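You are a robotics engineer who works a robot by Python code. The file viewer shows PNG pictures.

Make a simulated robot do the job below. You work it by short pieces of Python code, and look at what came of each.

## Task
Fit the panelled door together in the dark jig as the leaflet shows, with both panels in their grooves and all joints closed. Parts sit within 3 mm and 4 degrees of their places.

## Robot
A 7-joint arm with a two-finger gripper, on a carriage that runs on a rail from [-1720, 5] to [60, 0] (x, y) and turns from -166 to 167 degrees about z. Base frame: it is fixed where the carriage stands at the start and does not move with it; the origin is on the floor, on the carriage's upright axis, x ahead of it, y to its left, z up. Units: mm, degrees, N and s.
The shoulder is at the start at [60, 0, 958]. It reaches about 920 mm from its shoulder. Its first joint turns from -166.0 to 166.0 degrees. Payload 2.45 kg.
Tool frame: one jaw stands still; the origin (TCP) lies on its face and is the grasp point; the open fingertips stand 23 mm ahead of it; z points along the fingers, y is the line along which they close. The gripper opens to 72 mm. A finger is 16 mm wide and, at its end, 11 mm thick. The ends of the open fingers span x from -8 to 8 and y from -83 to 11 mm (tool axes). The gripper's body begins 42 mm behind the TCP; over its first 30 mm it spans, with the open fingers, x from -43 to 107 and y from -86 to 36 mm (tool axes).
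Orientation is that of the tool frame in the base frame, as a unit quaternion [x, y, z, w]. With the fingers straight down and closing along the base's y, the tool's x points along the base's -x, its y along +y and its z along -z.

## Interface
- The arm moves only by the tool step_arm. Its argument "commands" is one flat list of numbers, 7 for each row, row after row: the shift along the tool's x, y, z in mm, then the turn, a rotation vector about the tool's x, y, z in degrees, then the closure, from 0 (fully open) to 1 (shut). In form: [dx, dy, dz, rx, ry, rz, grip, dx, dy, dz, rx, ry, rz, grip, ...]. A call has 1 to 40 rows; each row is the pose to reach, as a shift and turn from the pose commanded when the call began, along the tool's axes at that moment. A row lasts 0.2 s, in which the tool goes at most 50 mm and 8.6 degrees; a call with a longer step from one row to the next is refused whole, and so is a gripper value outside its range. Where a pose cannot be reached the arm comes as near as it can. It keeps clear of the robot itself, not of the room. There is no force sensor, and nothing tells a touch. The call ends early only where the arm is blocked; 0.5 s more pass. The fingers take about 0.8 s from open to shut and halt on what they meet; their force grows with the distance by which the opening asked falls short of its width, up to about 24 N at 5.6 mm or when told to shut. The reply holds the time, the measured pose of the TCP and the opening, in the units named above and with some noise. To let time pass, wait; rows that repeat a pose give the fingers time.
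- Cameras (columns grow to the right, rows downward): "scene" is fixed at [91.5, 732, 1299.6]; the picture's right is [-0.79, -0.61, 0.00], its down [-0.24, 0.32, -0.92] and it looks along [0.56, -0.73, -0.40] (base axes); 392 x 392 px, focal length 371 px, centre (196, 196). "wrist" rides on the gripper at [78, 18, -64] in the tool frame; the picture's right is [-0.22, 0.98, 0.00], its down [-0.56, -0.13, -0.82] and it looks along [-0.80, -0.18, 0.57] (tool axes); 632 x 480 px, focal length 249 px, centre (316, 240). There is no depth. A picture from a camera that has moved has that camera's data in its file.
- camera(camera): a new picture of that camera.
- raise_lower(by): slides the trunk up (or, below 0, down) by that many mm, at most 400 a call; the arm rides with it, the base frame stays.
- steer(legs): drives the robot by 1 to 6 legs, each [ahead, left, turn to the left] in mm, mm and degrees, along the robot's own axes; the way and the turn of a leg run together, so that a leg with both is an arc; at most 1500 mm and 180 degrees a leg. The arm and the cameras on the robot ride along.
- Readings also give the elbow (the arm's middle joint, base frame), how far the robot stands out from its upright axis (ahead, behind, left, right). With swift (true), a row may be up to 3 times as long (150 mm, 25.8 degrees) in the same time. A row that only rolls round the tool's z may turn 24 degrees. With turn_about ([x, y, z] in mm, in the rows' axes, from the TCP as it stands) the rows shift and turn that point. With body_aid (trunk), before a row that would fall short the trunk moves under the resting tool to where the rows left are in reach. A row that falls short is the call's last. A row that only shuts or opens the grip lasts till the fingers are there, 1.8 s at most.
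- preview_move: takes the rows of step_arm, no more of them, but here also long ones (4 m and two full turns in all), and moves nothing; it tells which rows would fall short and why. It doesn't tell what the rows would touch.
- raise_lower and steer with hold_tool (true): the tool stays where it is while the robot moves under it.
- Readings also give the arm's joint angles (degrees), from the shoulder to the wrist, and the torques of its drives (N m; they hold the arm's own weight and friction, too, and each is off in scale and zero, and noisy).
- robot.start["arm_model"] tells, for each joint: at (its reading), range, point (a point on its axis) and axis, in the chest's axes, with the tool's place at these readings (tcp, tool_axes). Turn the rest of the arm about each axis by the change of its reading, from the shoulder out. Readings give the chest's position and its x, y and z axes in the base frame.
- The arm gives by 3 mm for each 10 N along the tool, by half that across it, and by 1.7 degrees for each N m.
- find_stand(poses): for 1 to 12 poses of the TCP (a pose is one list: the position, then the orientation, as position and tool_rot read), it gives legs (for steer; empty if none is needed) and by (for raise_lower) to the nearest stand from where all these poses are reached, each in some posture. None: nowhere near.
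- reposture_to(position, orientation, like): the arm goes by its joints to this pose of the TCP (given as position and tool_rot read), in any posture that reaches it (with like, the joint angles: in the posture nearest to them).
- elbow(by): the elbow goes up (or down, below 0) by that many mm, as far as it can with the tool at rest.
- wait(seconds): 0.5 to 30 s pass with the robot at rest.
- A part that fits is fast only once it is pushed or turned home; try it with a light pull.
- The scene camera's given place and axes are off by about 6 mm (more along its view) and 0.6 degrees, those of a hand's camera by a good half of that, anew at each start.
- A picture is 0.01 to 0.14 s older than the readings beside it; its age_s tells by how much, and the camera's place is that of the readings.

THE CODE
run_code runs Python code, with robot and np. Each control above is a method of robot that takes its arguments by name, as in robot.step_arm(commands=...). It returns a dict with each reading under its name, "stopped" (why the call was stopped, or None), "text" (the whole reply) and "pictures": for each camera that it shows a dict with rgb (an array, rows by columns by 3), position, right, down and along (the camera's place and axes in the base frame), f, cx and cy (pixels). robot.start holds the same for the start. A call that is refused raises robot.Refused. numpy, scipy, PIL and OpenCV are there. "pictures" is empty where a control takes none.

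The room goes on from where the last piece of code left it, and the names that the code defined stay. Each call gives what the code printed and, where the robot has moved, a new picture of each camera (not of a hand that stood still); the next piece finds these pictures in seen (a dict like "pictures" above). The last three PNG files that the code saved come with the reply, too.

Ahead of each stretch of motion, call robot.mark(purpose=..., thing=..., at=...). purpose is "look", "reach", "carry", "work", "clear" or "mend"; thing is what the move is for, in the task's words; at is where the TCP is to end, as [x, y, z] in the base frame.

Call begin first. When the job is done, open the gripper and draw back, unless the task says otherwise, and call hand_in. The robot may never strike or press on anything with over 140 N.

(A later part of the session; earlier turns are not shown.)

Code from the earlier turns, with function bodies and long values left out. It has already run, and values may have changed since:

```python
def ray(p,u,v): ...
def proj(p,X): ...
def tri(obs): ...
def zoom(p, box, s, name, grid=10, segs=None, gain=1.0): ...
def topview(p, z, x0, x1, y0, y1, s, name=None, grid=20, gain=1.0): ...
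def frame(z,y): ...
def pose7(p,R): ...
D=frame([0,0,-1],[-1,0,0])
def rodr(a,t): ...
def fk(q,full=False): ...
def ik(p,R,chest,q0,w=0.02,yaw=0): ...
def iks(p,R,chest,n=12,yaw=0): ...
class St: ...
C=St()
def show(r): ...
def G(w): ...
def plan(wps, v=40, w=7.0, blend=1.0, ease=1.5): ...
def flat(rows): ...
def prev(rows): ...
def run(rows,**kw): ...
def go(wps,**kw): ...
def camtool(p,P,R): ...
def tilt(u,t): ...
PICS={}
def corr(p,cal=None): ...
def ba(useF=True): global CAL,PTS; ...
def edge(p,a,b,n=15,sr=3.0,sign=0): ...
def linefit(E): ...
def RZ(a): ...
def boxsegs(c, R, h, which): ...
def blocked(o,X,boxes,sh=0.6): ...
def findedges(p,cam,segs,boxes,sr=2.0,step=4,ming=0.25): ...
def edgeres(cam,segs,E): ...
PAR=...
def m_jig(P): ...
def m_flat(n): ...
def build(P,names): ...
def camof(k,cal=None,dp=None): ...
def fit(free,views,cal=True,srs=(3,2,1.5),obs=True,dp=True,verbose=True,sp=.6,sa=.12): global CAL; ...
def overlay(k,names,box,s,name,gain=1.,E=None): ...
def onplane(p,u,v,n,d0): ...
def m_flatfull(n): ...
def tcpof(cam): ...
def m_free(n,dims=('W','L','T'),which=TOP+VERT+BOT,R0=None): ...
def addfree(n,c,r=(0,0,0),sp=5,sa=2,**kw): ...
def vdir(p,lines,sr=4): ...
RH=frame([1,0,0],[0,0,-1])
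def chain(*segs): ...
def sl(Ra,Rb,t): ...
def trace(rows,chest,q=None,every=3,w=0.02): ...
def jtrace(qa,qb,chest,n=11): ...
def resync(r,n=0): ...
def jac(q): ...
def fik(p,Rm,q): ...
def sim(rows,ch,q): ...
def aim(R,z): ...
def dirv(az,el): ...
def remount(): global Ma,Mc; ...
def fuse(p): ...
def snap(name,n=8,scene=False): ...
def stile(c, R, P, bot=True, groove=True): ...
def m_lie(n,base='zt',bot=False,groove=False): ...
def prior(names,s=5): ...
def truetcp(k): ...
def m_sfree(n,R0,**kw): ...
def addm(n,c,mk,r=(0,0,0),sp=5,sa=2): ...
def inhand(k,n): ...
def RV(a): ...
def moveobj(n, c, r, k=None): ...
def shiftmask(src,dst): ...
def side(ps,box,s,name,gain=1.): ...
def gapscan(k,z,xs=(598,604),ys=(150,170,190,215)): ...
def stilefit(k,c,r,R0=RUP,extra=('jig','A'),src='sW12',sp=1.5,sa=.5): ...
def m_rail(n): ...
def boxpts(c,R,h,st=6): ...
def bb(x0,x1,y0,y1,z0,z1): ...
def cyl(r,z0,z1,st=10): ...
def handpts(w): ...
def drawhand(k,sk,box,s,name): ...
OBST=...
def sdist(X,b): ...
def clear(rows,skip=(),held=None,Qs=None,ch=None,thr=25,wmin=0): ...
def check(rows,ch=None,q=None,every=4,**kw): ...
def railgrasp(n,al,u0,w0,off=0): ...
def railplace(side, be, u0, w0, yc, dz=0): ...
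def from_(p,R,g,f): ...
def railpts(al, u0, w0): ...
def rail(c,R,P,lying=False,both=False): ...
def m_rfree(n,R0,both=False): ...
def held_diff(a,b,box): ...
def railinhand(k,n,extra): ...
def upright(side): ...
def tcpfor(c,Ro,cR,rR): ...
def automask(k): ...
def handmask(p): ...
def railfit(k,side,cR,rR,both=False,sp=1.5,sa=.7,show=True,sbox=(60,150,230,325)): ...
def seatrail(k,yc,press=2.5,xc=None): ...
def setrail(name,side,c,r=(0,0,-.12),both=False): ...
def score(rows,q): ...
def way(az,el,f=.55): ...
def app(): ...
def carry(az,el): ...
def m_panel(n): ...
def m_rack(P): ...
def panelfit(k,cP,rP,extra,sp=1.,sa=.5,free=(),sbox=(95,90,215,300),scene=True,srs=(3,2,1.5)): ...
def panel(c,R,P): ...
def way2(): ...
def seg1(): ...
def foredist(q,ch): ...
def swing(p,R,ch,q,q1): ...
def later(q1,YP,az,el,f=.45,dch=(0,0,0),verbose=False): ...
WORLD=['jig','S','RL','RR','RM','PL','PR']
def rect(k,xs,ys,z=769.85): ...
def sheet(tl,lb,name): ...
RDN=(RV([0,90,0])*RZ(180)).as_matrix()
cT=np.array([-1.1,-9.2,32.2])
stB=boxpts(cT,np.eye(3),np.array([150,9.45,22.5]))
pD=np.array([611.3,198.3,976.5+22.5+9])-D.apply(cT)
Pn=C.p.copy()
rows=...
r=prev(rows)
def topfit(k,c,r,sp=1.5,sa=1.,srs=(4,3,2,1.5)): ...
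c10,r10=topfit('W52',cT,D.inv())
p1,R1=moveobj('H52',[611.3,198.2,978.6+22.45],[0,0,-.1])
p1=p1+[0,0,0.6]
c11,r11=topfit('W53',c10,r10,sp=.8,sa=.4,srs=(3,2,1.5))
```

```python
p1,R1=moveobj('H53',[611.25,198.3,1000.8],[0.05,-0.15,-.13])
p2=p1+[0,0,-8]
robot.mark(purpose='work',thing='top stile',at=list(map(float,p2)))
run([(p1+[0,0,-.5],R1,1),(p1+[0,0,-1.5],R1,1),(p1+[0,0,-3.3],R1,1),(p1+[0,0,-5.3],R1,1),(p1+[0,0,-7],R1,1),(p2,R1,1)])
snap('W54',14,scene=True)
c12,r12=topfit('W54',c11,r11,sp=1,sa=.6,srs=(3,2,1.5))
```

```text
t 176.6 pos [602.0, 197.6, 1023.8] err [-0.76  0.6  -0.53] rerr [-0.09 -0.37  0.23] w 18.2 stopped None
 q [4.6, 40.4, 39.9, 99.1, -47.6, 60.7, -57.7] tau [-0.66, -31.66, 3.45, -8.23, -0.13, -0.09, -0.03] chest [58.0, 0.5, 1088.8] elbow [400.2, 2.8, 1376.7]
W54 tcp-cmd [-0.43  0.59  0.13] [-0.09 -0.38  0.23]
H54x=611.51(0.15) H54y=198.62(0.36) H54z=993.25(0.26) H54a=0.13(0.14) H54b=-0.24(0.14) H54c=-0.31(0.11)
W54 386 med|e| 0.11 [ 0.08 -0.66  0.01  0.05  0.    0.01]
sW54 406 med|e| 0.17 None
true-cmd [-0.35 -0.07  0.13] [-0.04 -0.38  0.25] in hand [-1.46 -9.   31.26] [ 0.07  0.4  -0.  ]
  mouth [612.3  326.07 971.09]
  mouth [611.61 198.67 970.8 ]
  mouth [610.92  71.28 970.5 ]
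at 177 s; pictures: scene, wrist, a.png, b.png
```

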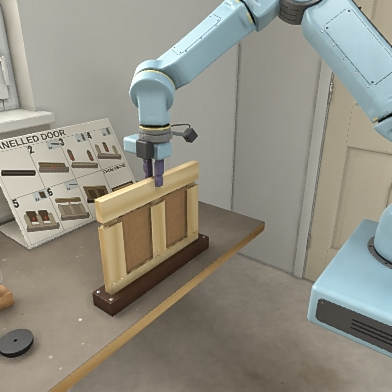

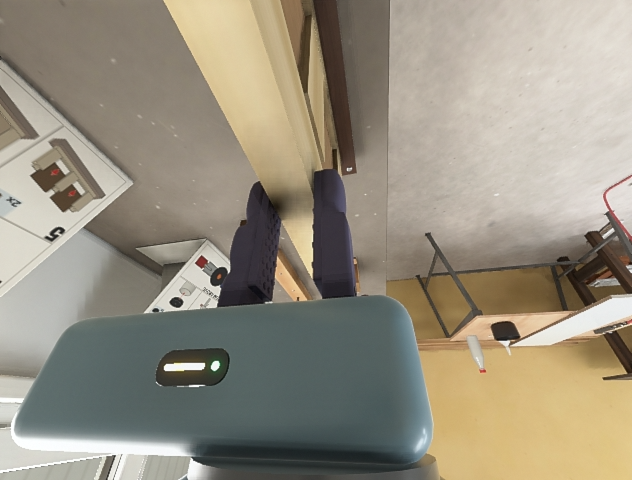

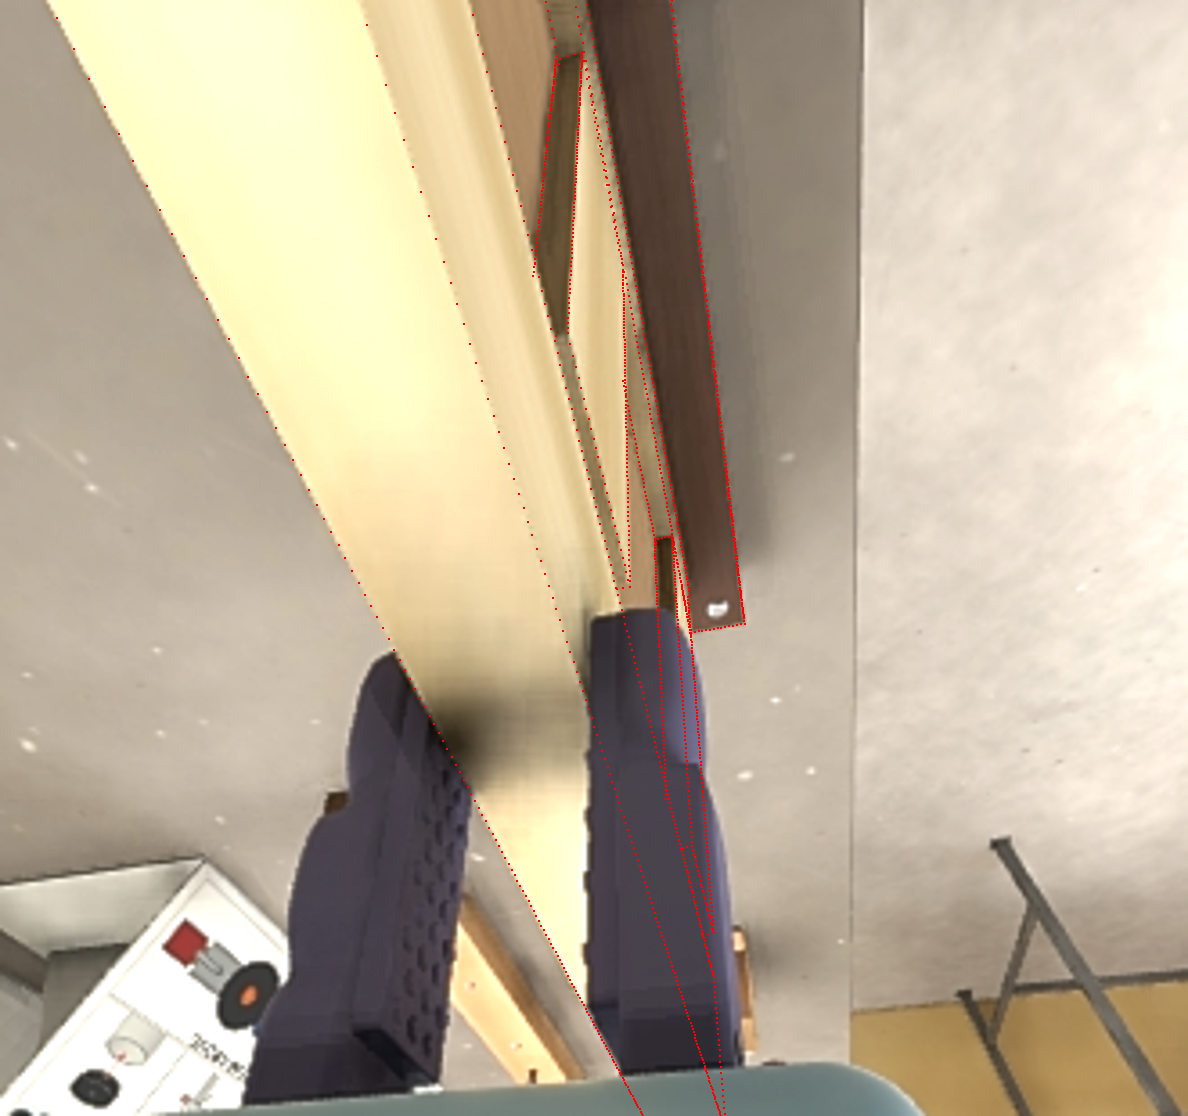

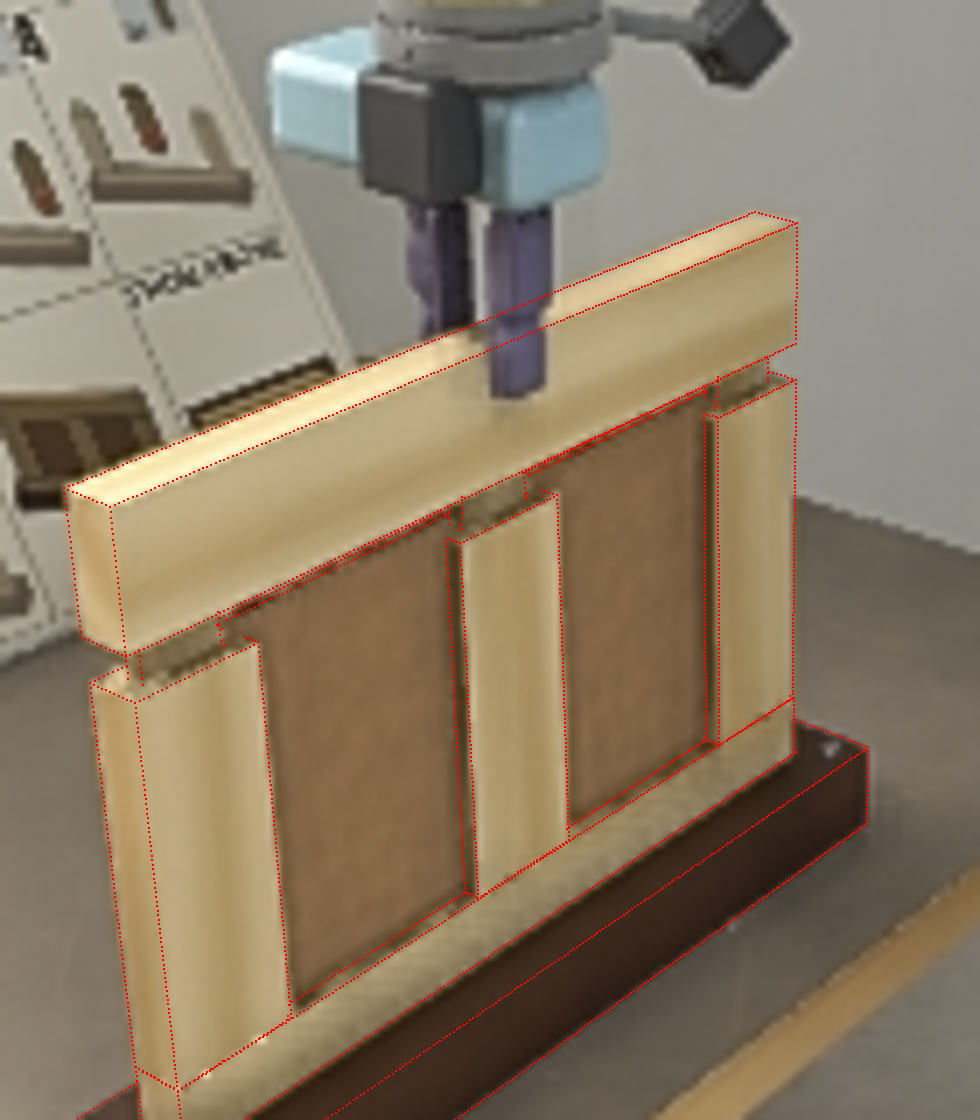

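```python
R2=RZ(0.08)*C.R
p3=C.p+[-0.25,-0.3,-14.1-3.0]
robot.mark(purpose='work',thing='top stile',at=list(map(float,p3)))
go([(p3,R2,1,2.6)],ease=1.2)
snap('W55',14,scene=True)
c13,r13=topfit('W55',c12,r12,sp=1.2,sa=.6,srs=(3,2,1.5))
```

```text
t 178.3 pos [601.6, 196.6, 1011.6] err [-0.91 -0.1   4.37] rerr [-0.09 -0.37  0.32] w 18.2 stopped None
 q [4.2, 41.5, 39.0, 99.9, -48.1, 58.5, -56.2] tau [-0.97, -26.2, 2.32, -5.17, -0.21, -0.16, 0.05] chest [57.5, 0.3, 1089.0] elbow [409.4, 1.9, 1374.6]
W55 tcp-cmd [ 0.01 -0.39  4.71] [-0.07 -0.39  0.25]
H55x=611.40(0.16) H55y=197.82(0.36) H55z=979.14(0.27) H55a=0.02(0.14) H55b=-0.18(0.14) H55c=-0.23(0.11)
W55 370 med|e| 0.12 [-0.21  0.02 -1.41 -0.02  0.02 -0.04]
sW55 341 med|e| 0.15 None
true-cmd [-0.2  -0.36  3.29] [-0.09 -0.37  0.2 ] in hand [-1.26 -9.   31.42] [ 0.02  0.46 -0.05]
  mouth [611.98 325.23 956.73]
  mouth [611.47 197.83 956.69]
  mouth [610.96  70.43 956.64]
at 178 s; pictures: scene, wrist, a.png, b.png
```

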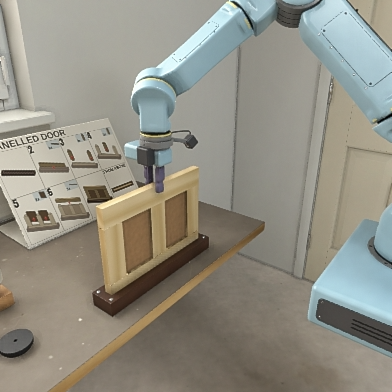

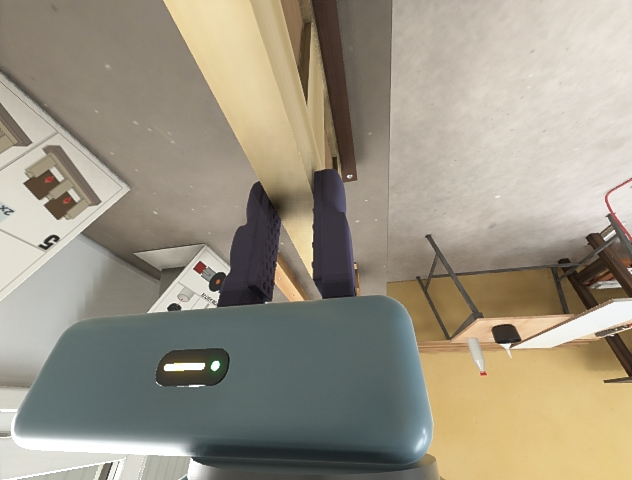

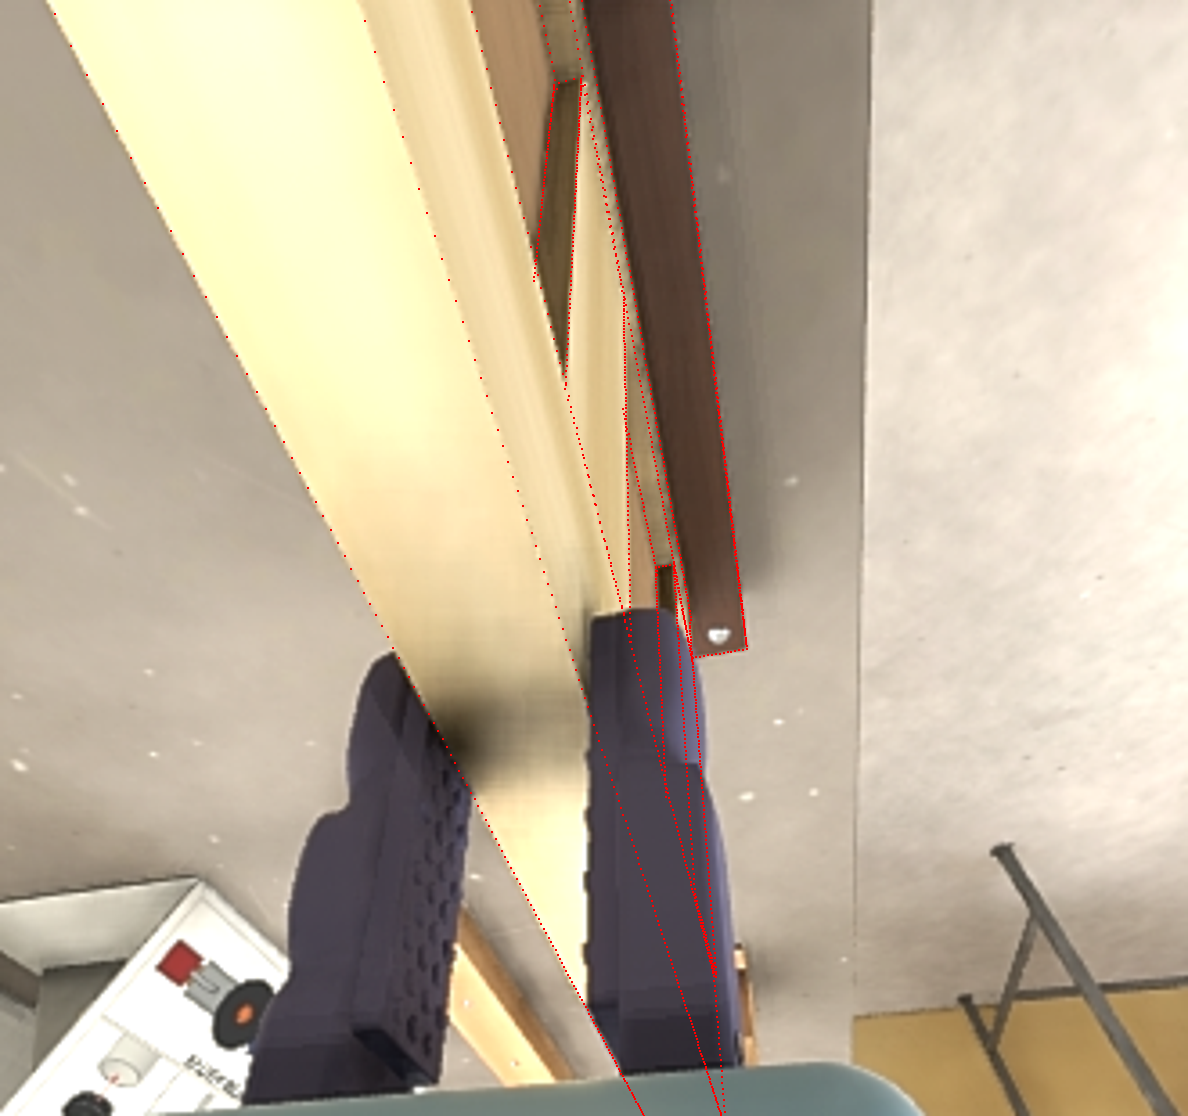

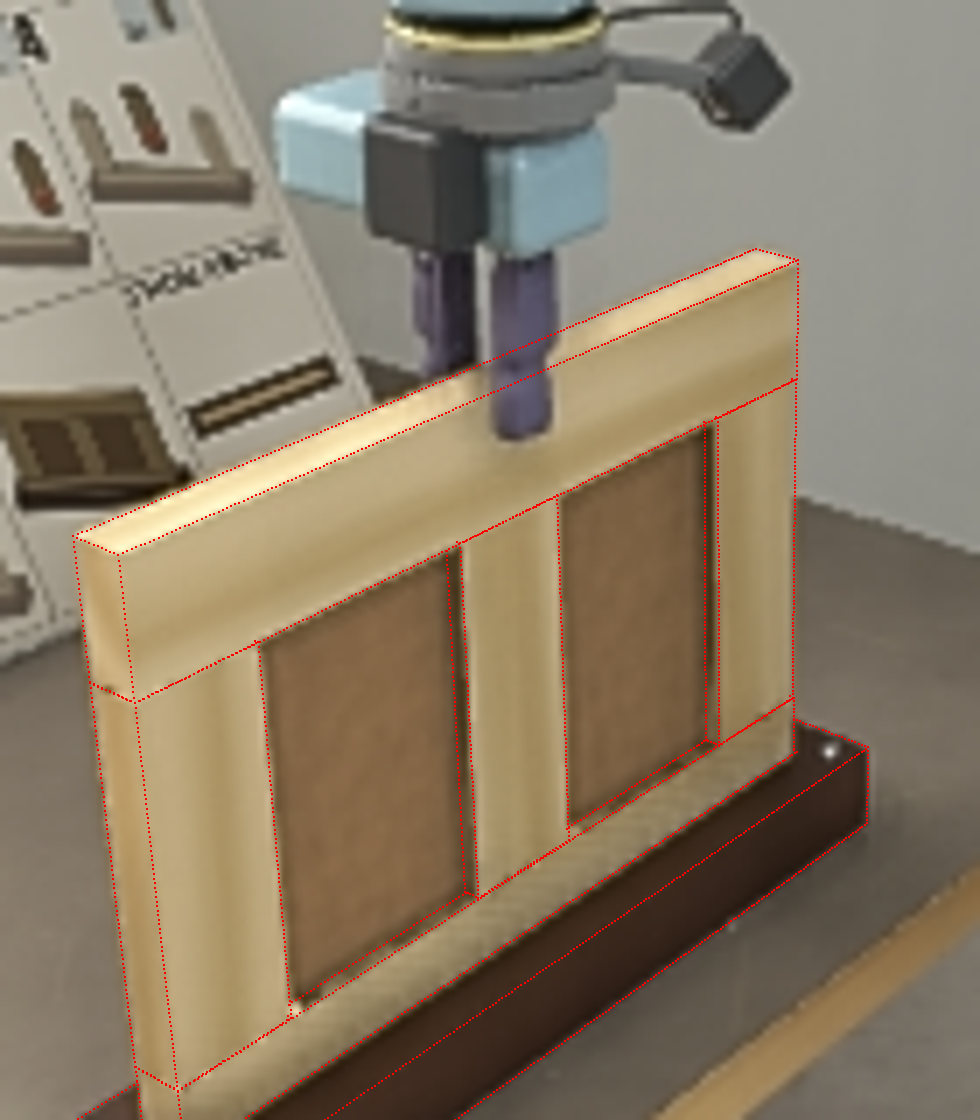

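```python
zoom(PICS['sW55'],(88,158,218,318),7.5,'a.png',grid=0,gain=1.15)
zoom(PICS['W55'],(270,0,380,190),6,'b.png',grid=0,gain=1.0)
```

```text
at 178 s; pictures: a.png, b.png
```

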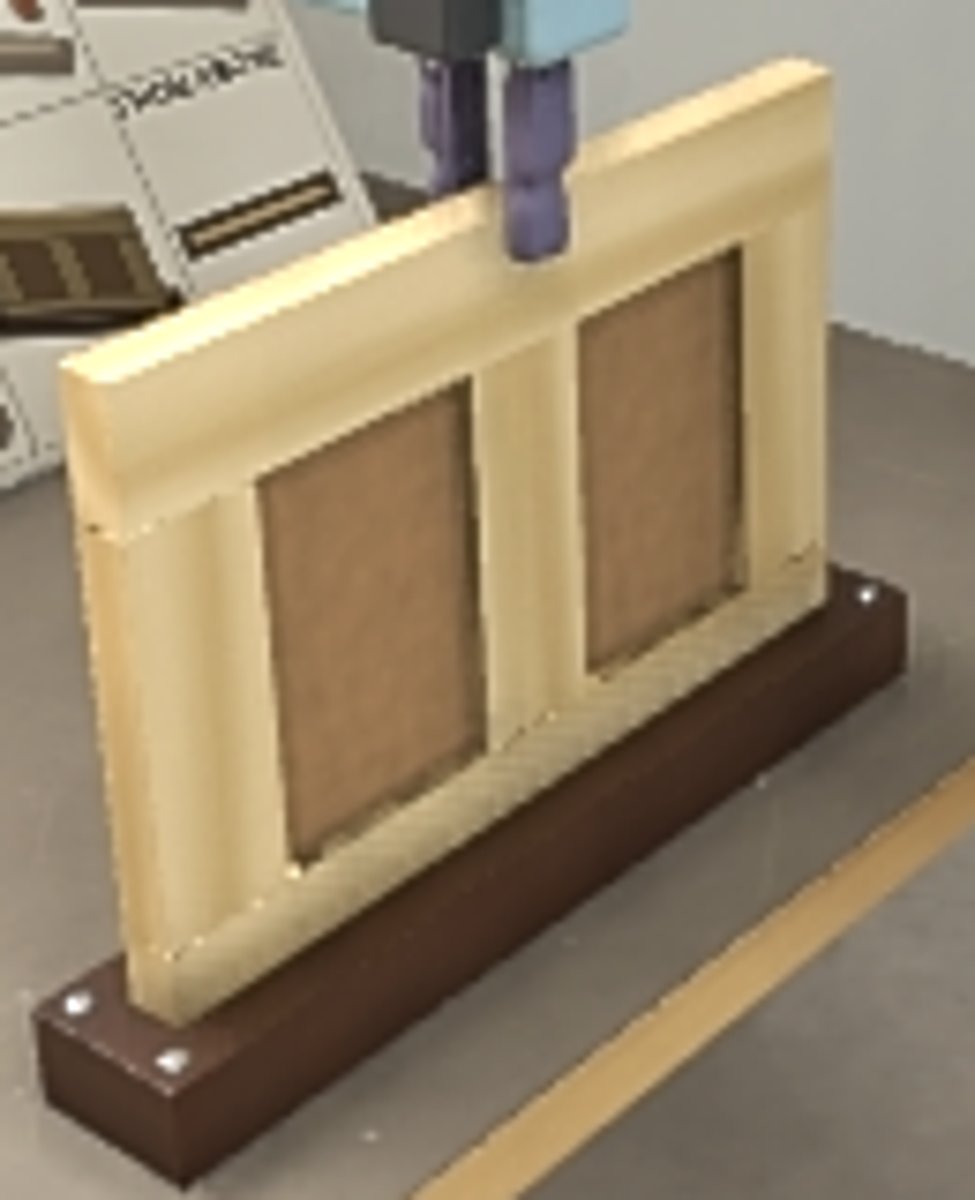

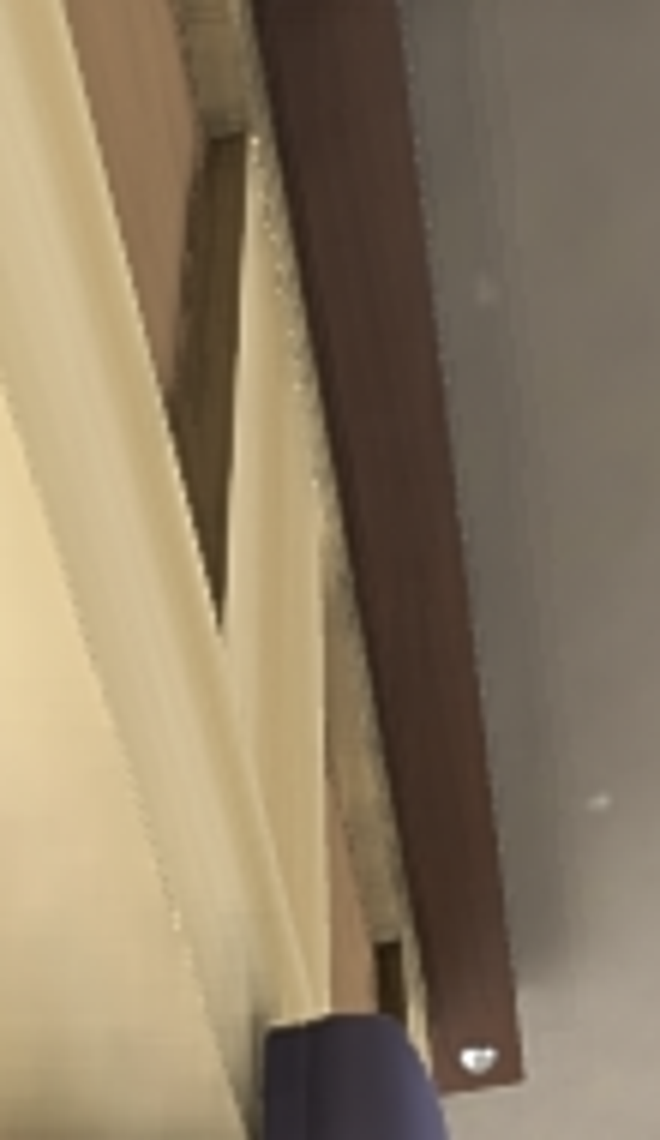

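```python
Pn=C.p+[0,0,2.8];Rn=C.R
end=np.array([500.,190.,1120.])
rows=[(Pn,Rn,1),(Pn,Rn,G(40))]+from_(Pn,Rn,G(40),lambda:plan([(Pn+[-3,0,5],Rn,G(44),5),(Pn+[-4,0,50],Rn,G(60),22),(end,D,0,35)],ease=1.5))
OBST['T']=[(np.array([611.4,198.,979.15]),np.eye(3),np.array([9.45,150,22.5]))]
check(rows[2:])
robot.mark(purpose='clear',thing='top stile',at=list(map(float,end)))
run(rows)
snap('W56',14,scene=True);automask('W56')
ks=addm('TS',[611.4,198.,979.15],m_sfree('TS',RDN,groove=False),sp=2,sa=1)
fit(ks,{'W56':WORLD+['TS'],'sW56':WORLD+['TS']},cal=False,obs=False,srs=(4,3,2,1.5),sp=.9,sa=.1)
overlay('sW56',WORLD+['TS'],(85,150,225,320),6.5,'a.png')
zoom(PICS['sW56'],(88,158,218,318),7.5,'b.png',grid=0,gain=1.15)
zoom(PICS['W56'],(60,0,330,260),4.2,'c.png',grid=0,gain=1.1)
```

```text
rows 9 margin [152.  76.  98.  35. 116.  99. 111.] maxstep [2. 4. 2. 4. 2. 3. 2.] err 0.0
  end q [ 12.  22.  49. 112. -37.  65. -61.]
  clear: [(('fix', 'T'), (0.1, 0)), (('fix', 'RM'), (13.8, 0)), (('mov', 'T'), (21.7, 0))]
t 181.3 pos [498.4, 188.3, 1119.6] err [-1.6 -1.7 -0.4] rerr [-0.32  0.    0.16] w 71.1 stopped None
 q [12.7, 21.5, 49.5, 112.1, -37.6, 64.8, -61.3] tau [-0.78, -20.11, 2.16, -9.08, -0.2, -0.01, -0.05] chest [57.7, 0.5, 1088.6] elbow [291.4, -10.5, 1457.9]
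W56 tcp-cmd [-1.46 -0.9   0.16] [-0.25 -0.09  0.16]
TSx=611.40(0.23) TSy=198.01(0.29) TSz=979.13(0.30) TSa=-0.01(0.13) TSb=0.10(0.29) TSc=-0.17(0.11)
W56 460 med|e| 0.13 [ 0.81 -0.16 -0.04  0.02 -0.01  0.07]
sW56 347 med|e| 0.16 None
at 181 s; pictures: scene, wrist, a.png, b.png, c.png
```

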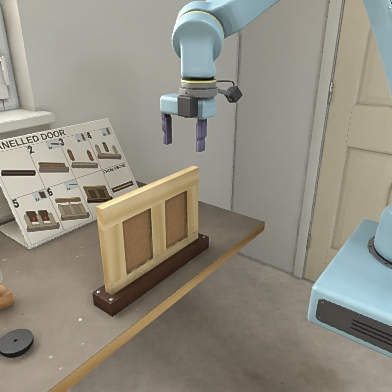

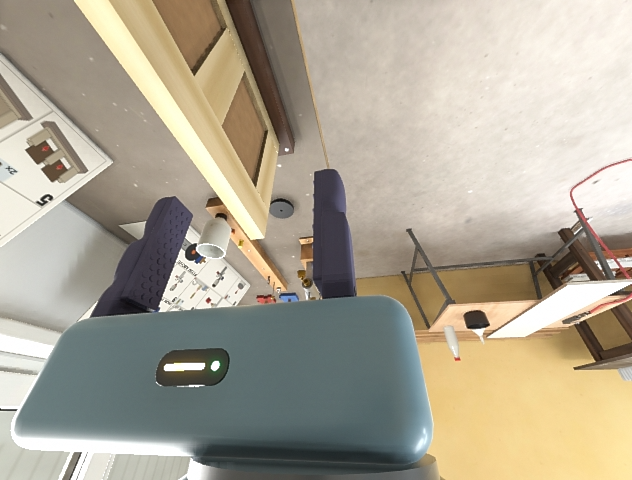

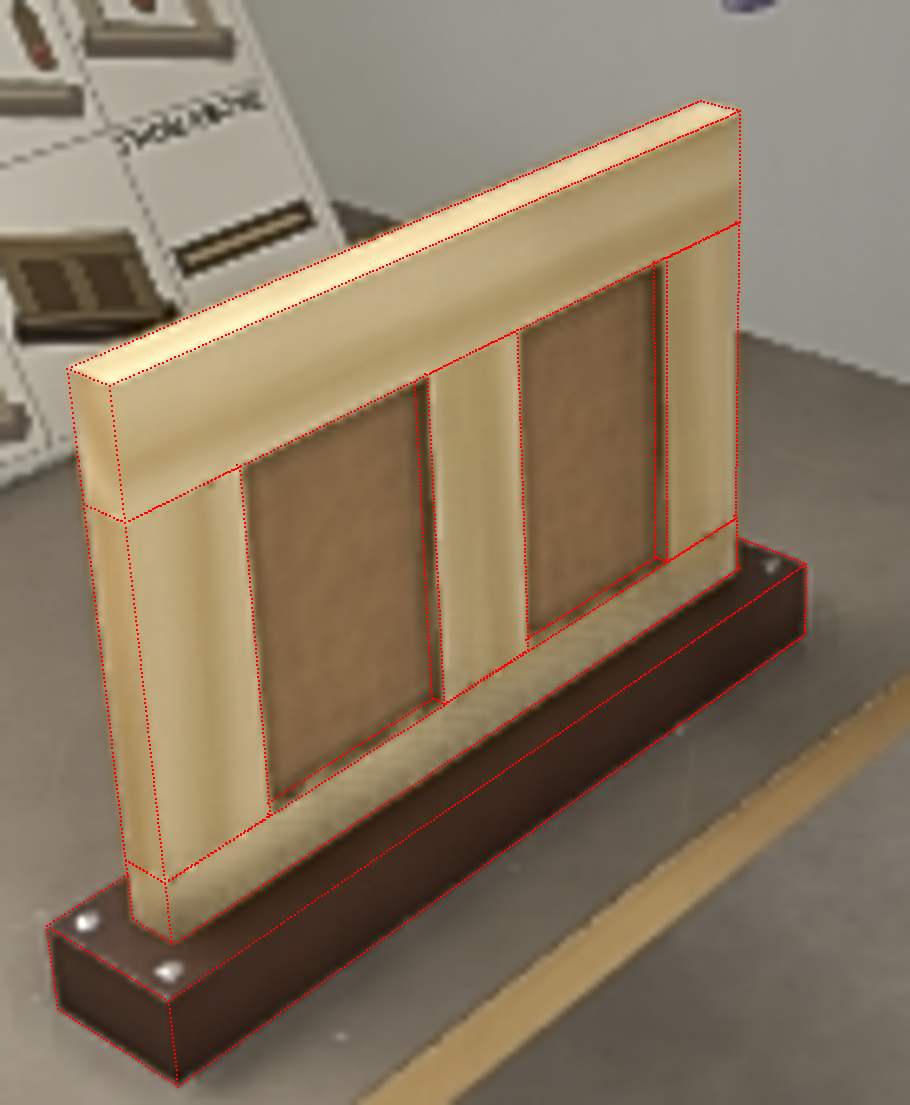

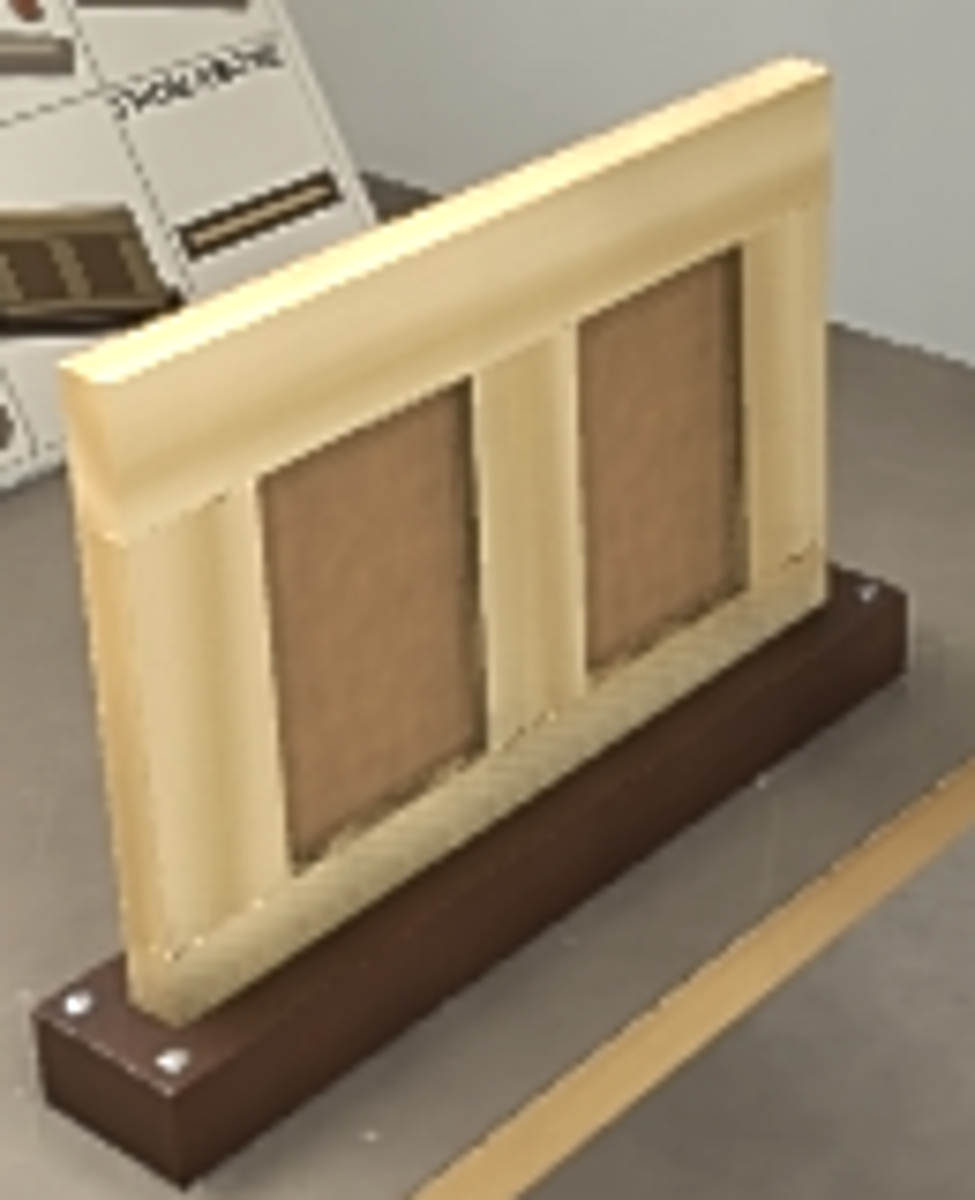

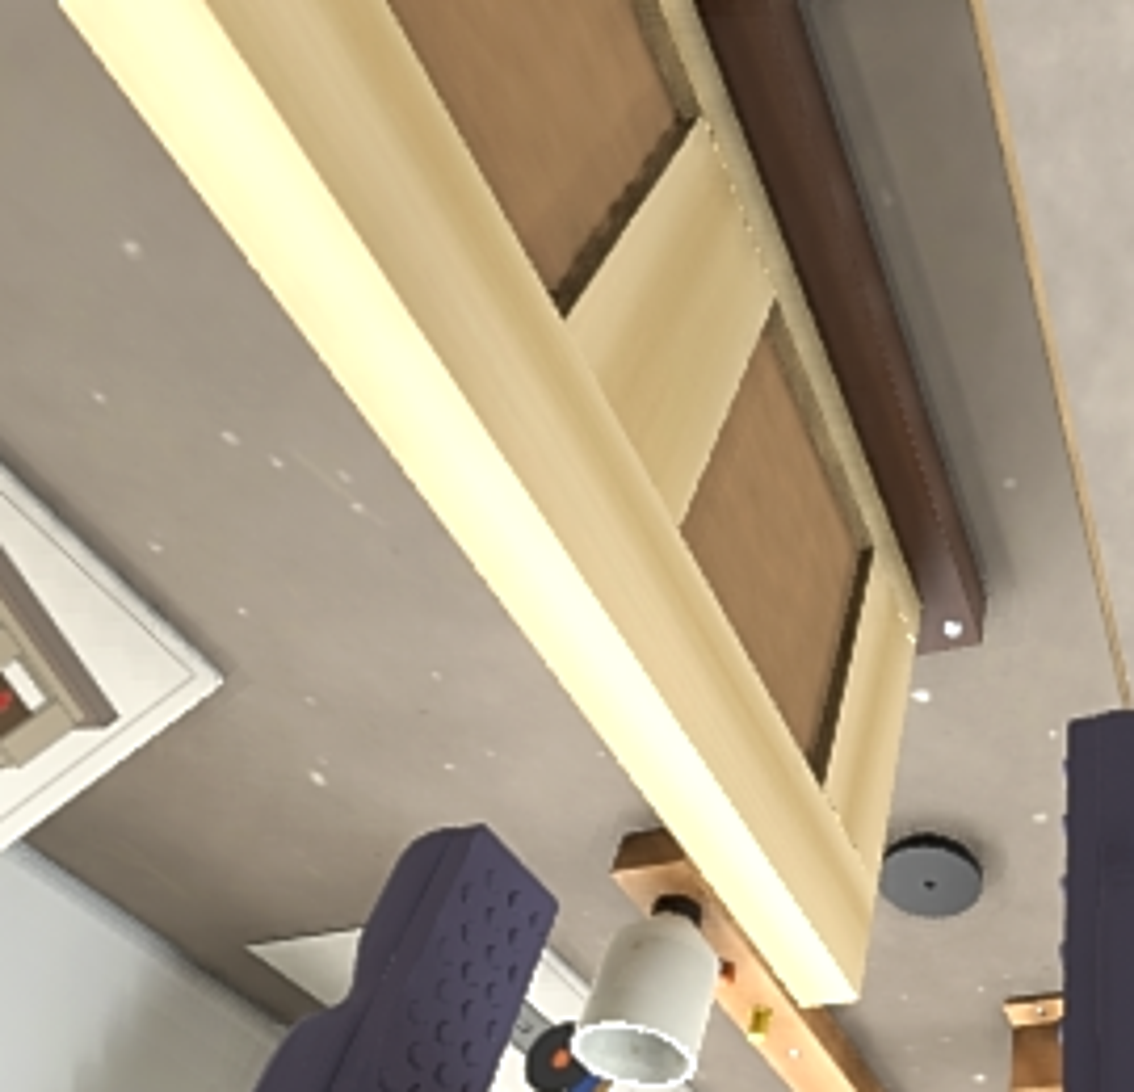

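Request:
hand_in()

```text
Handed in.
```

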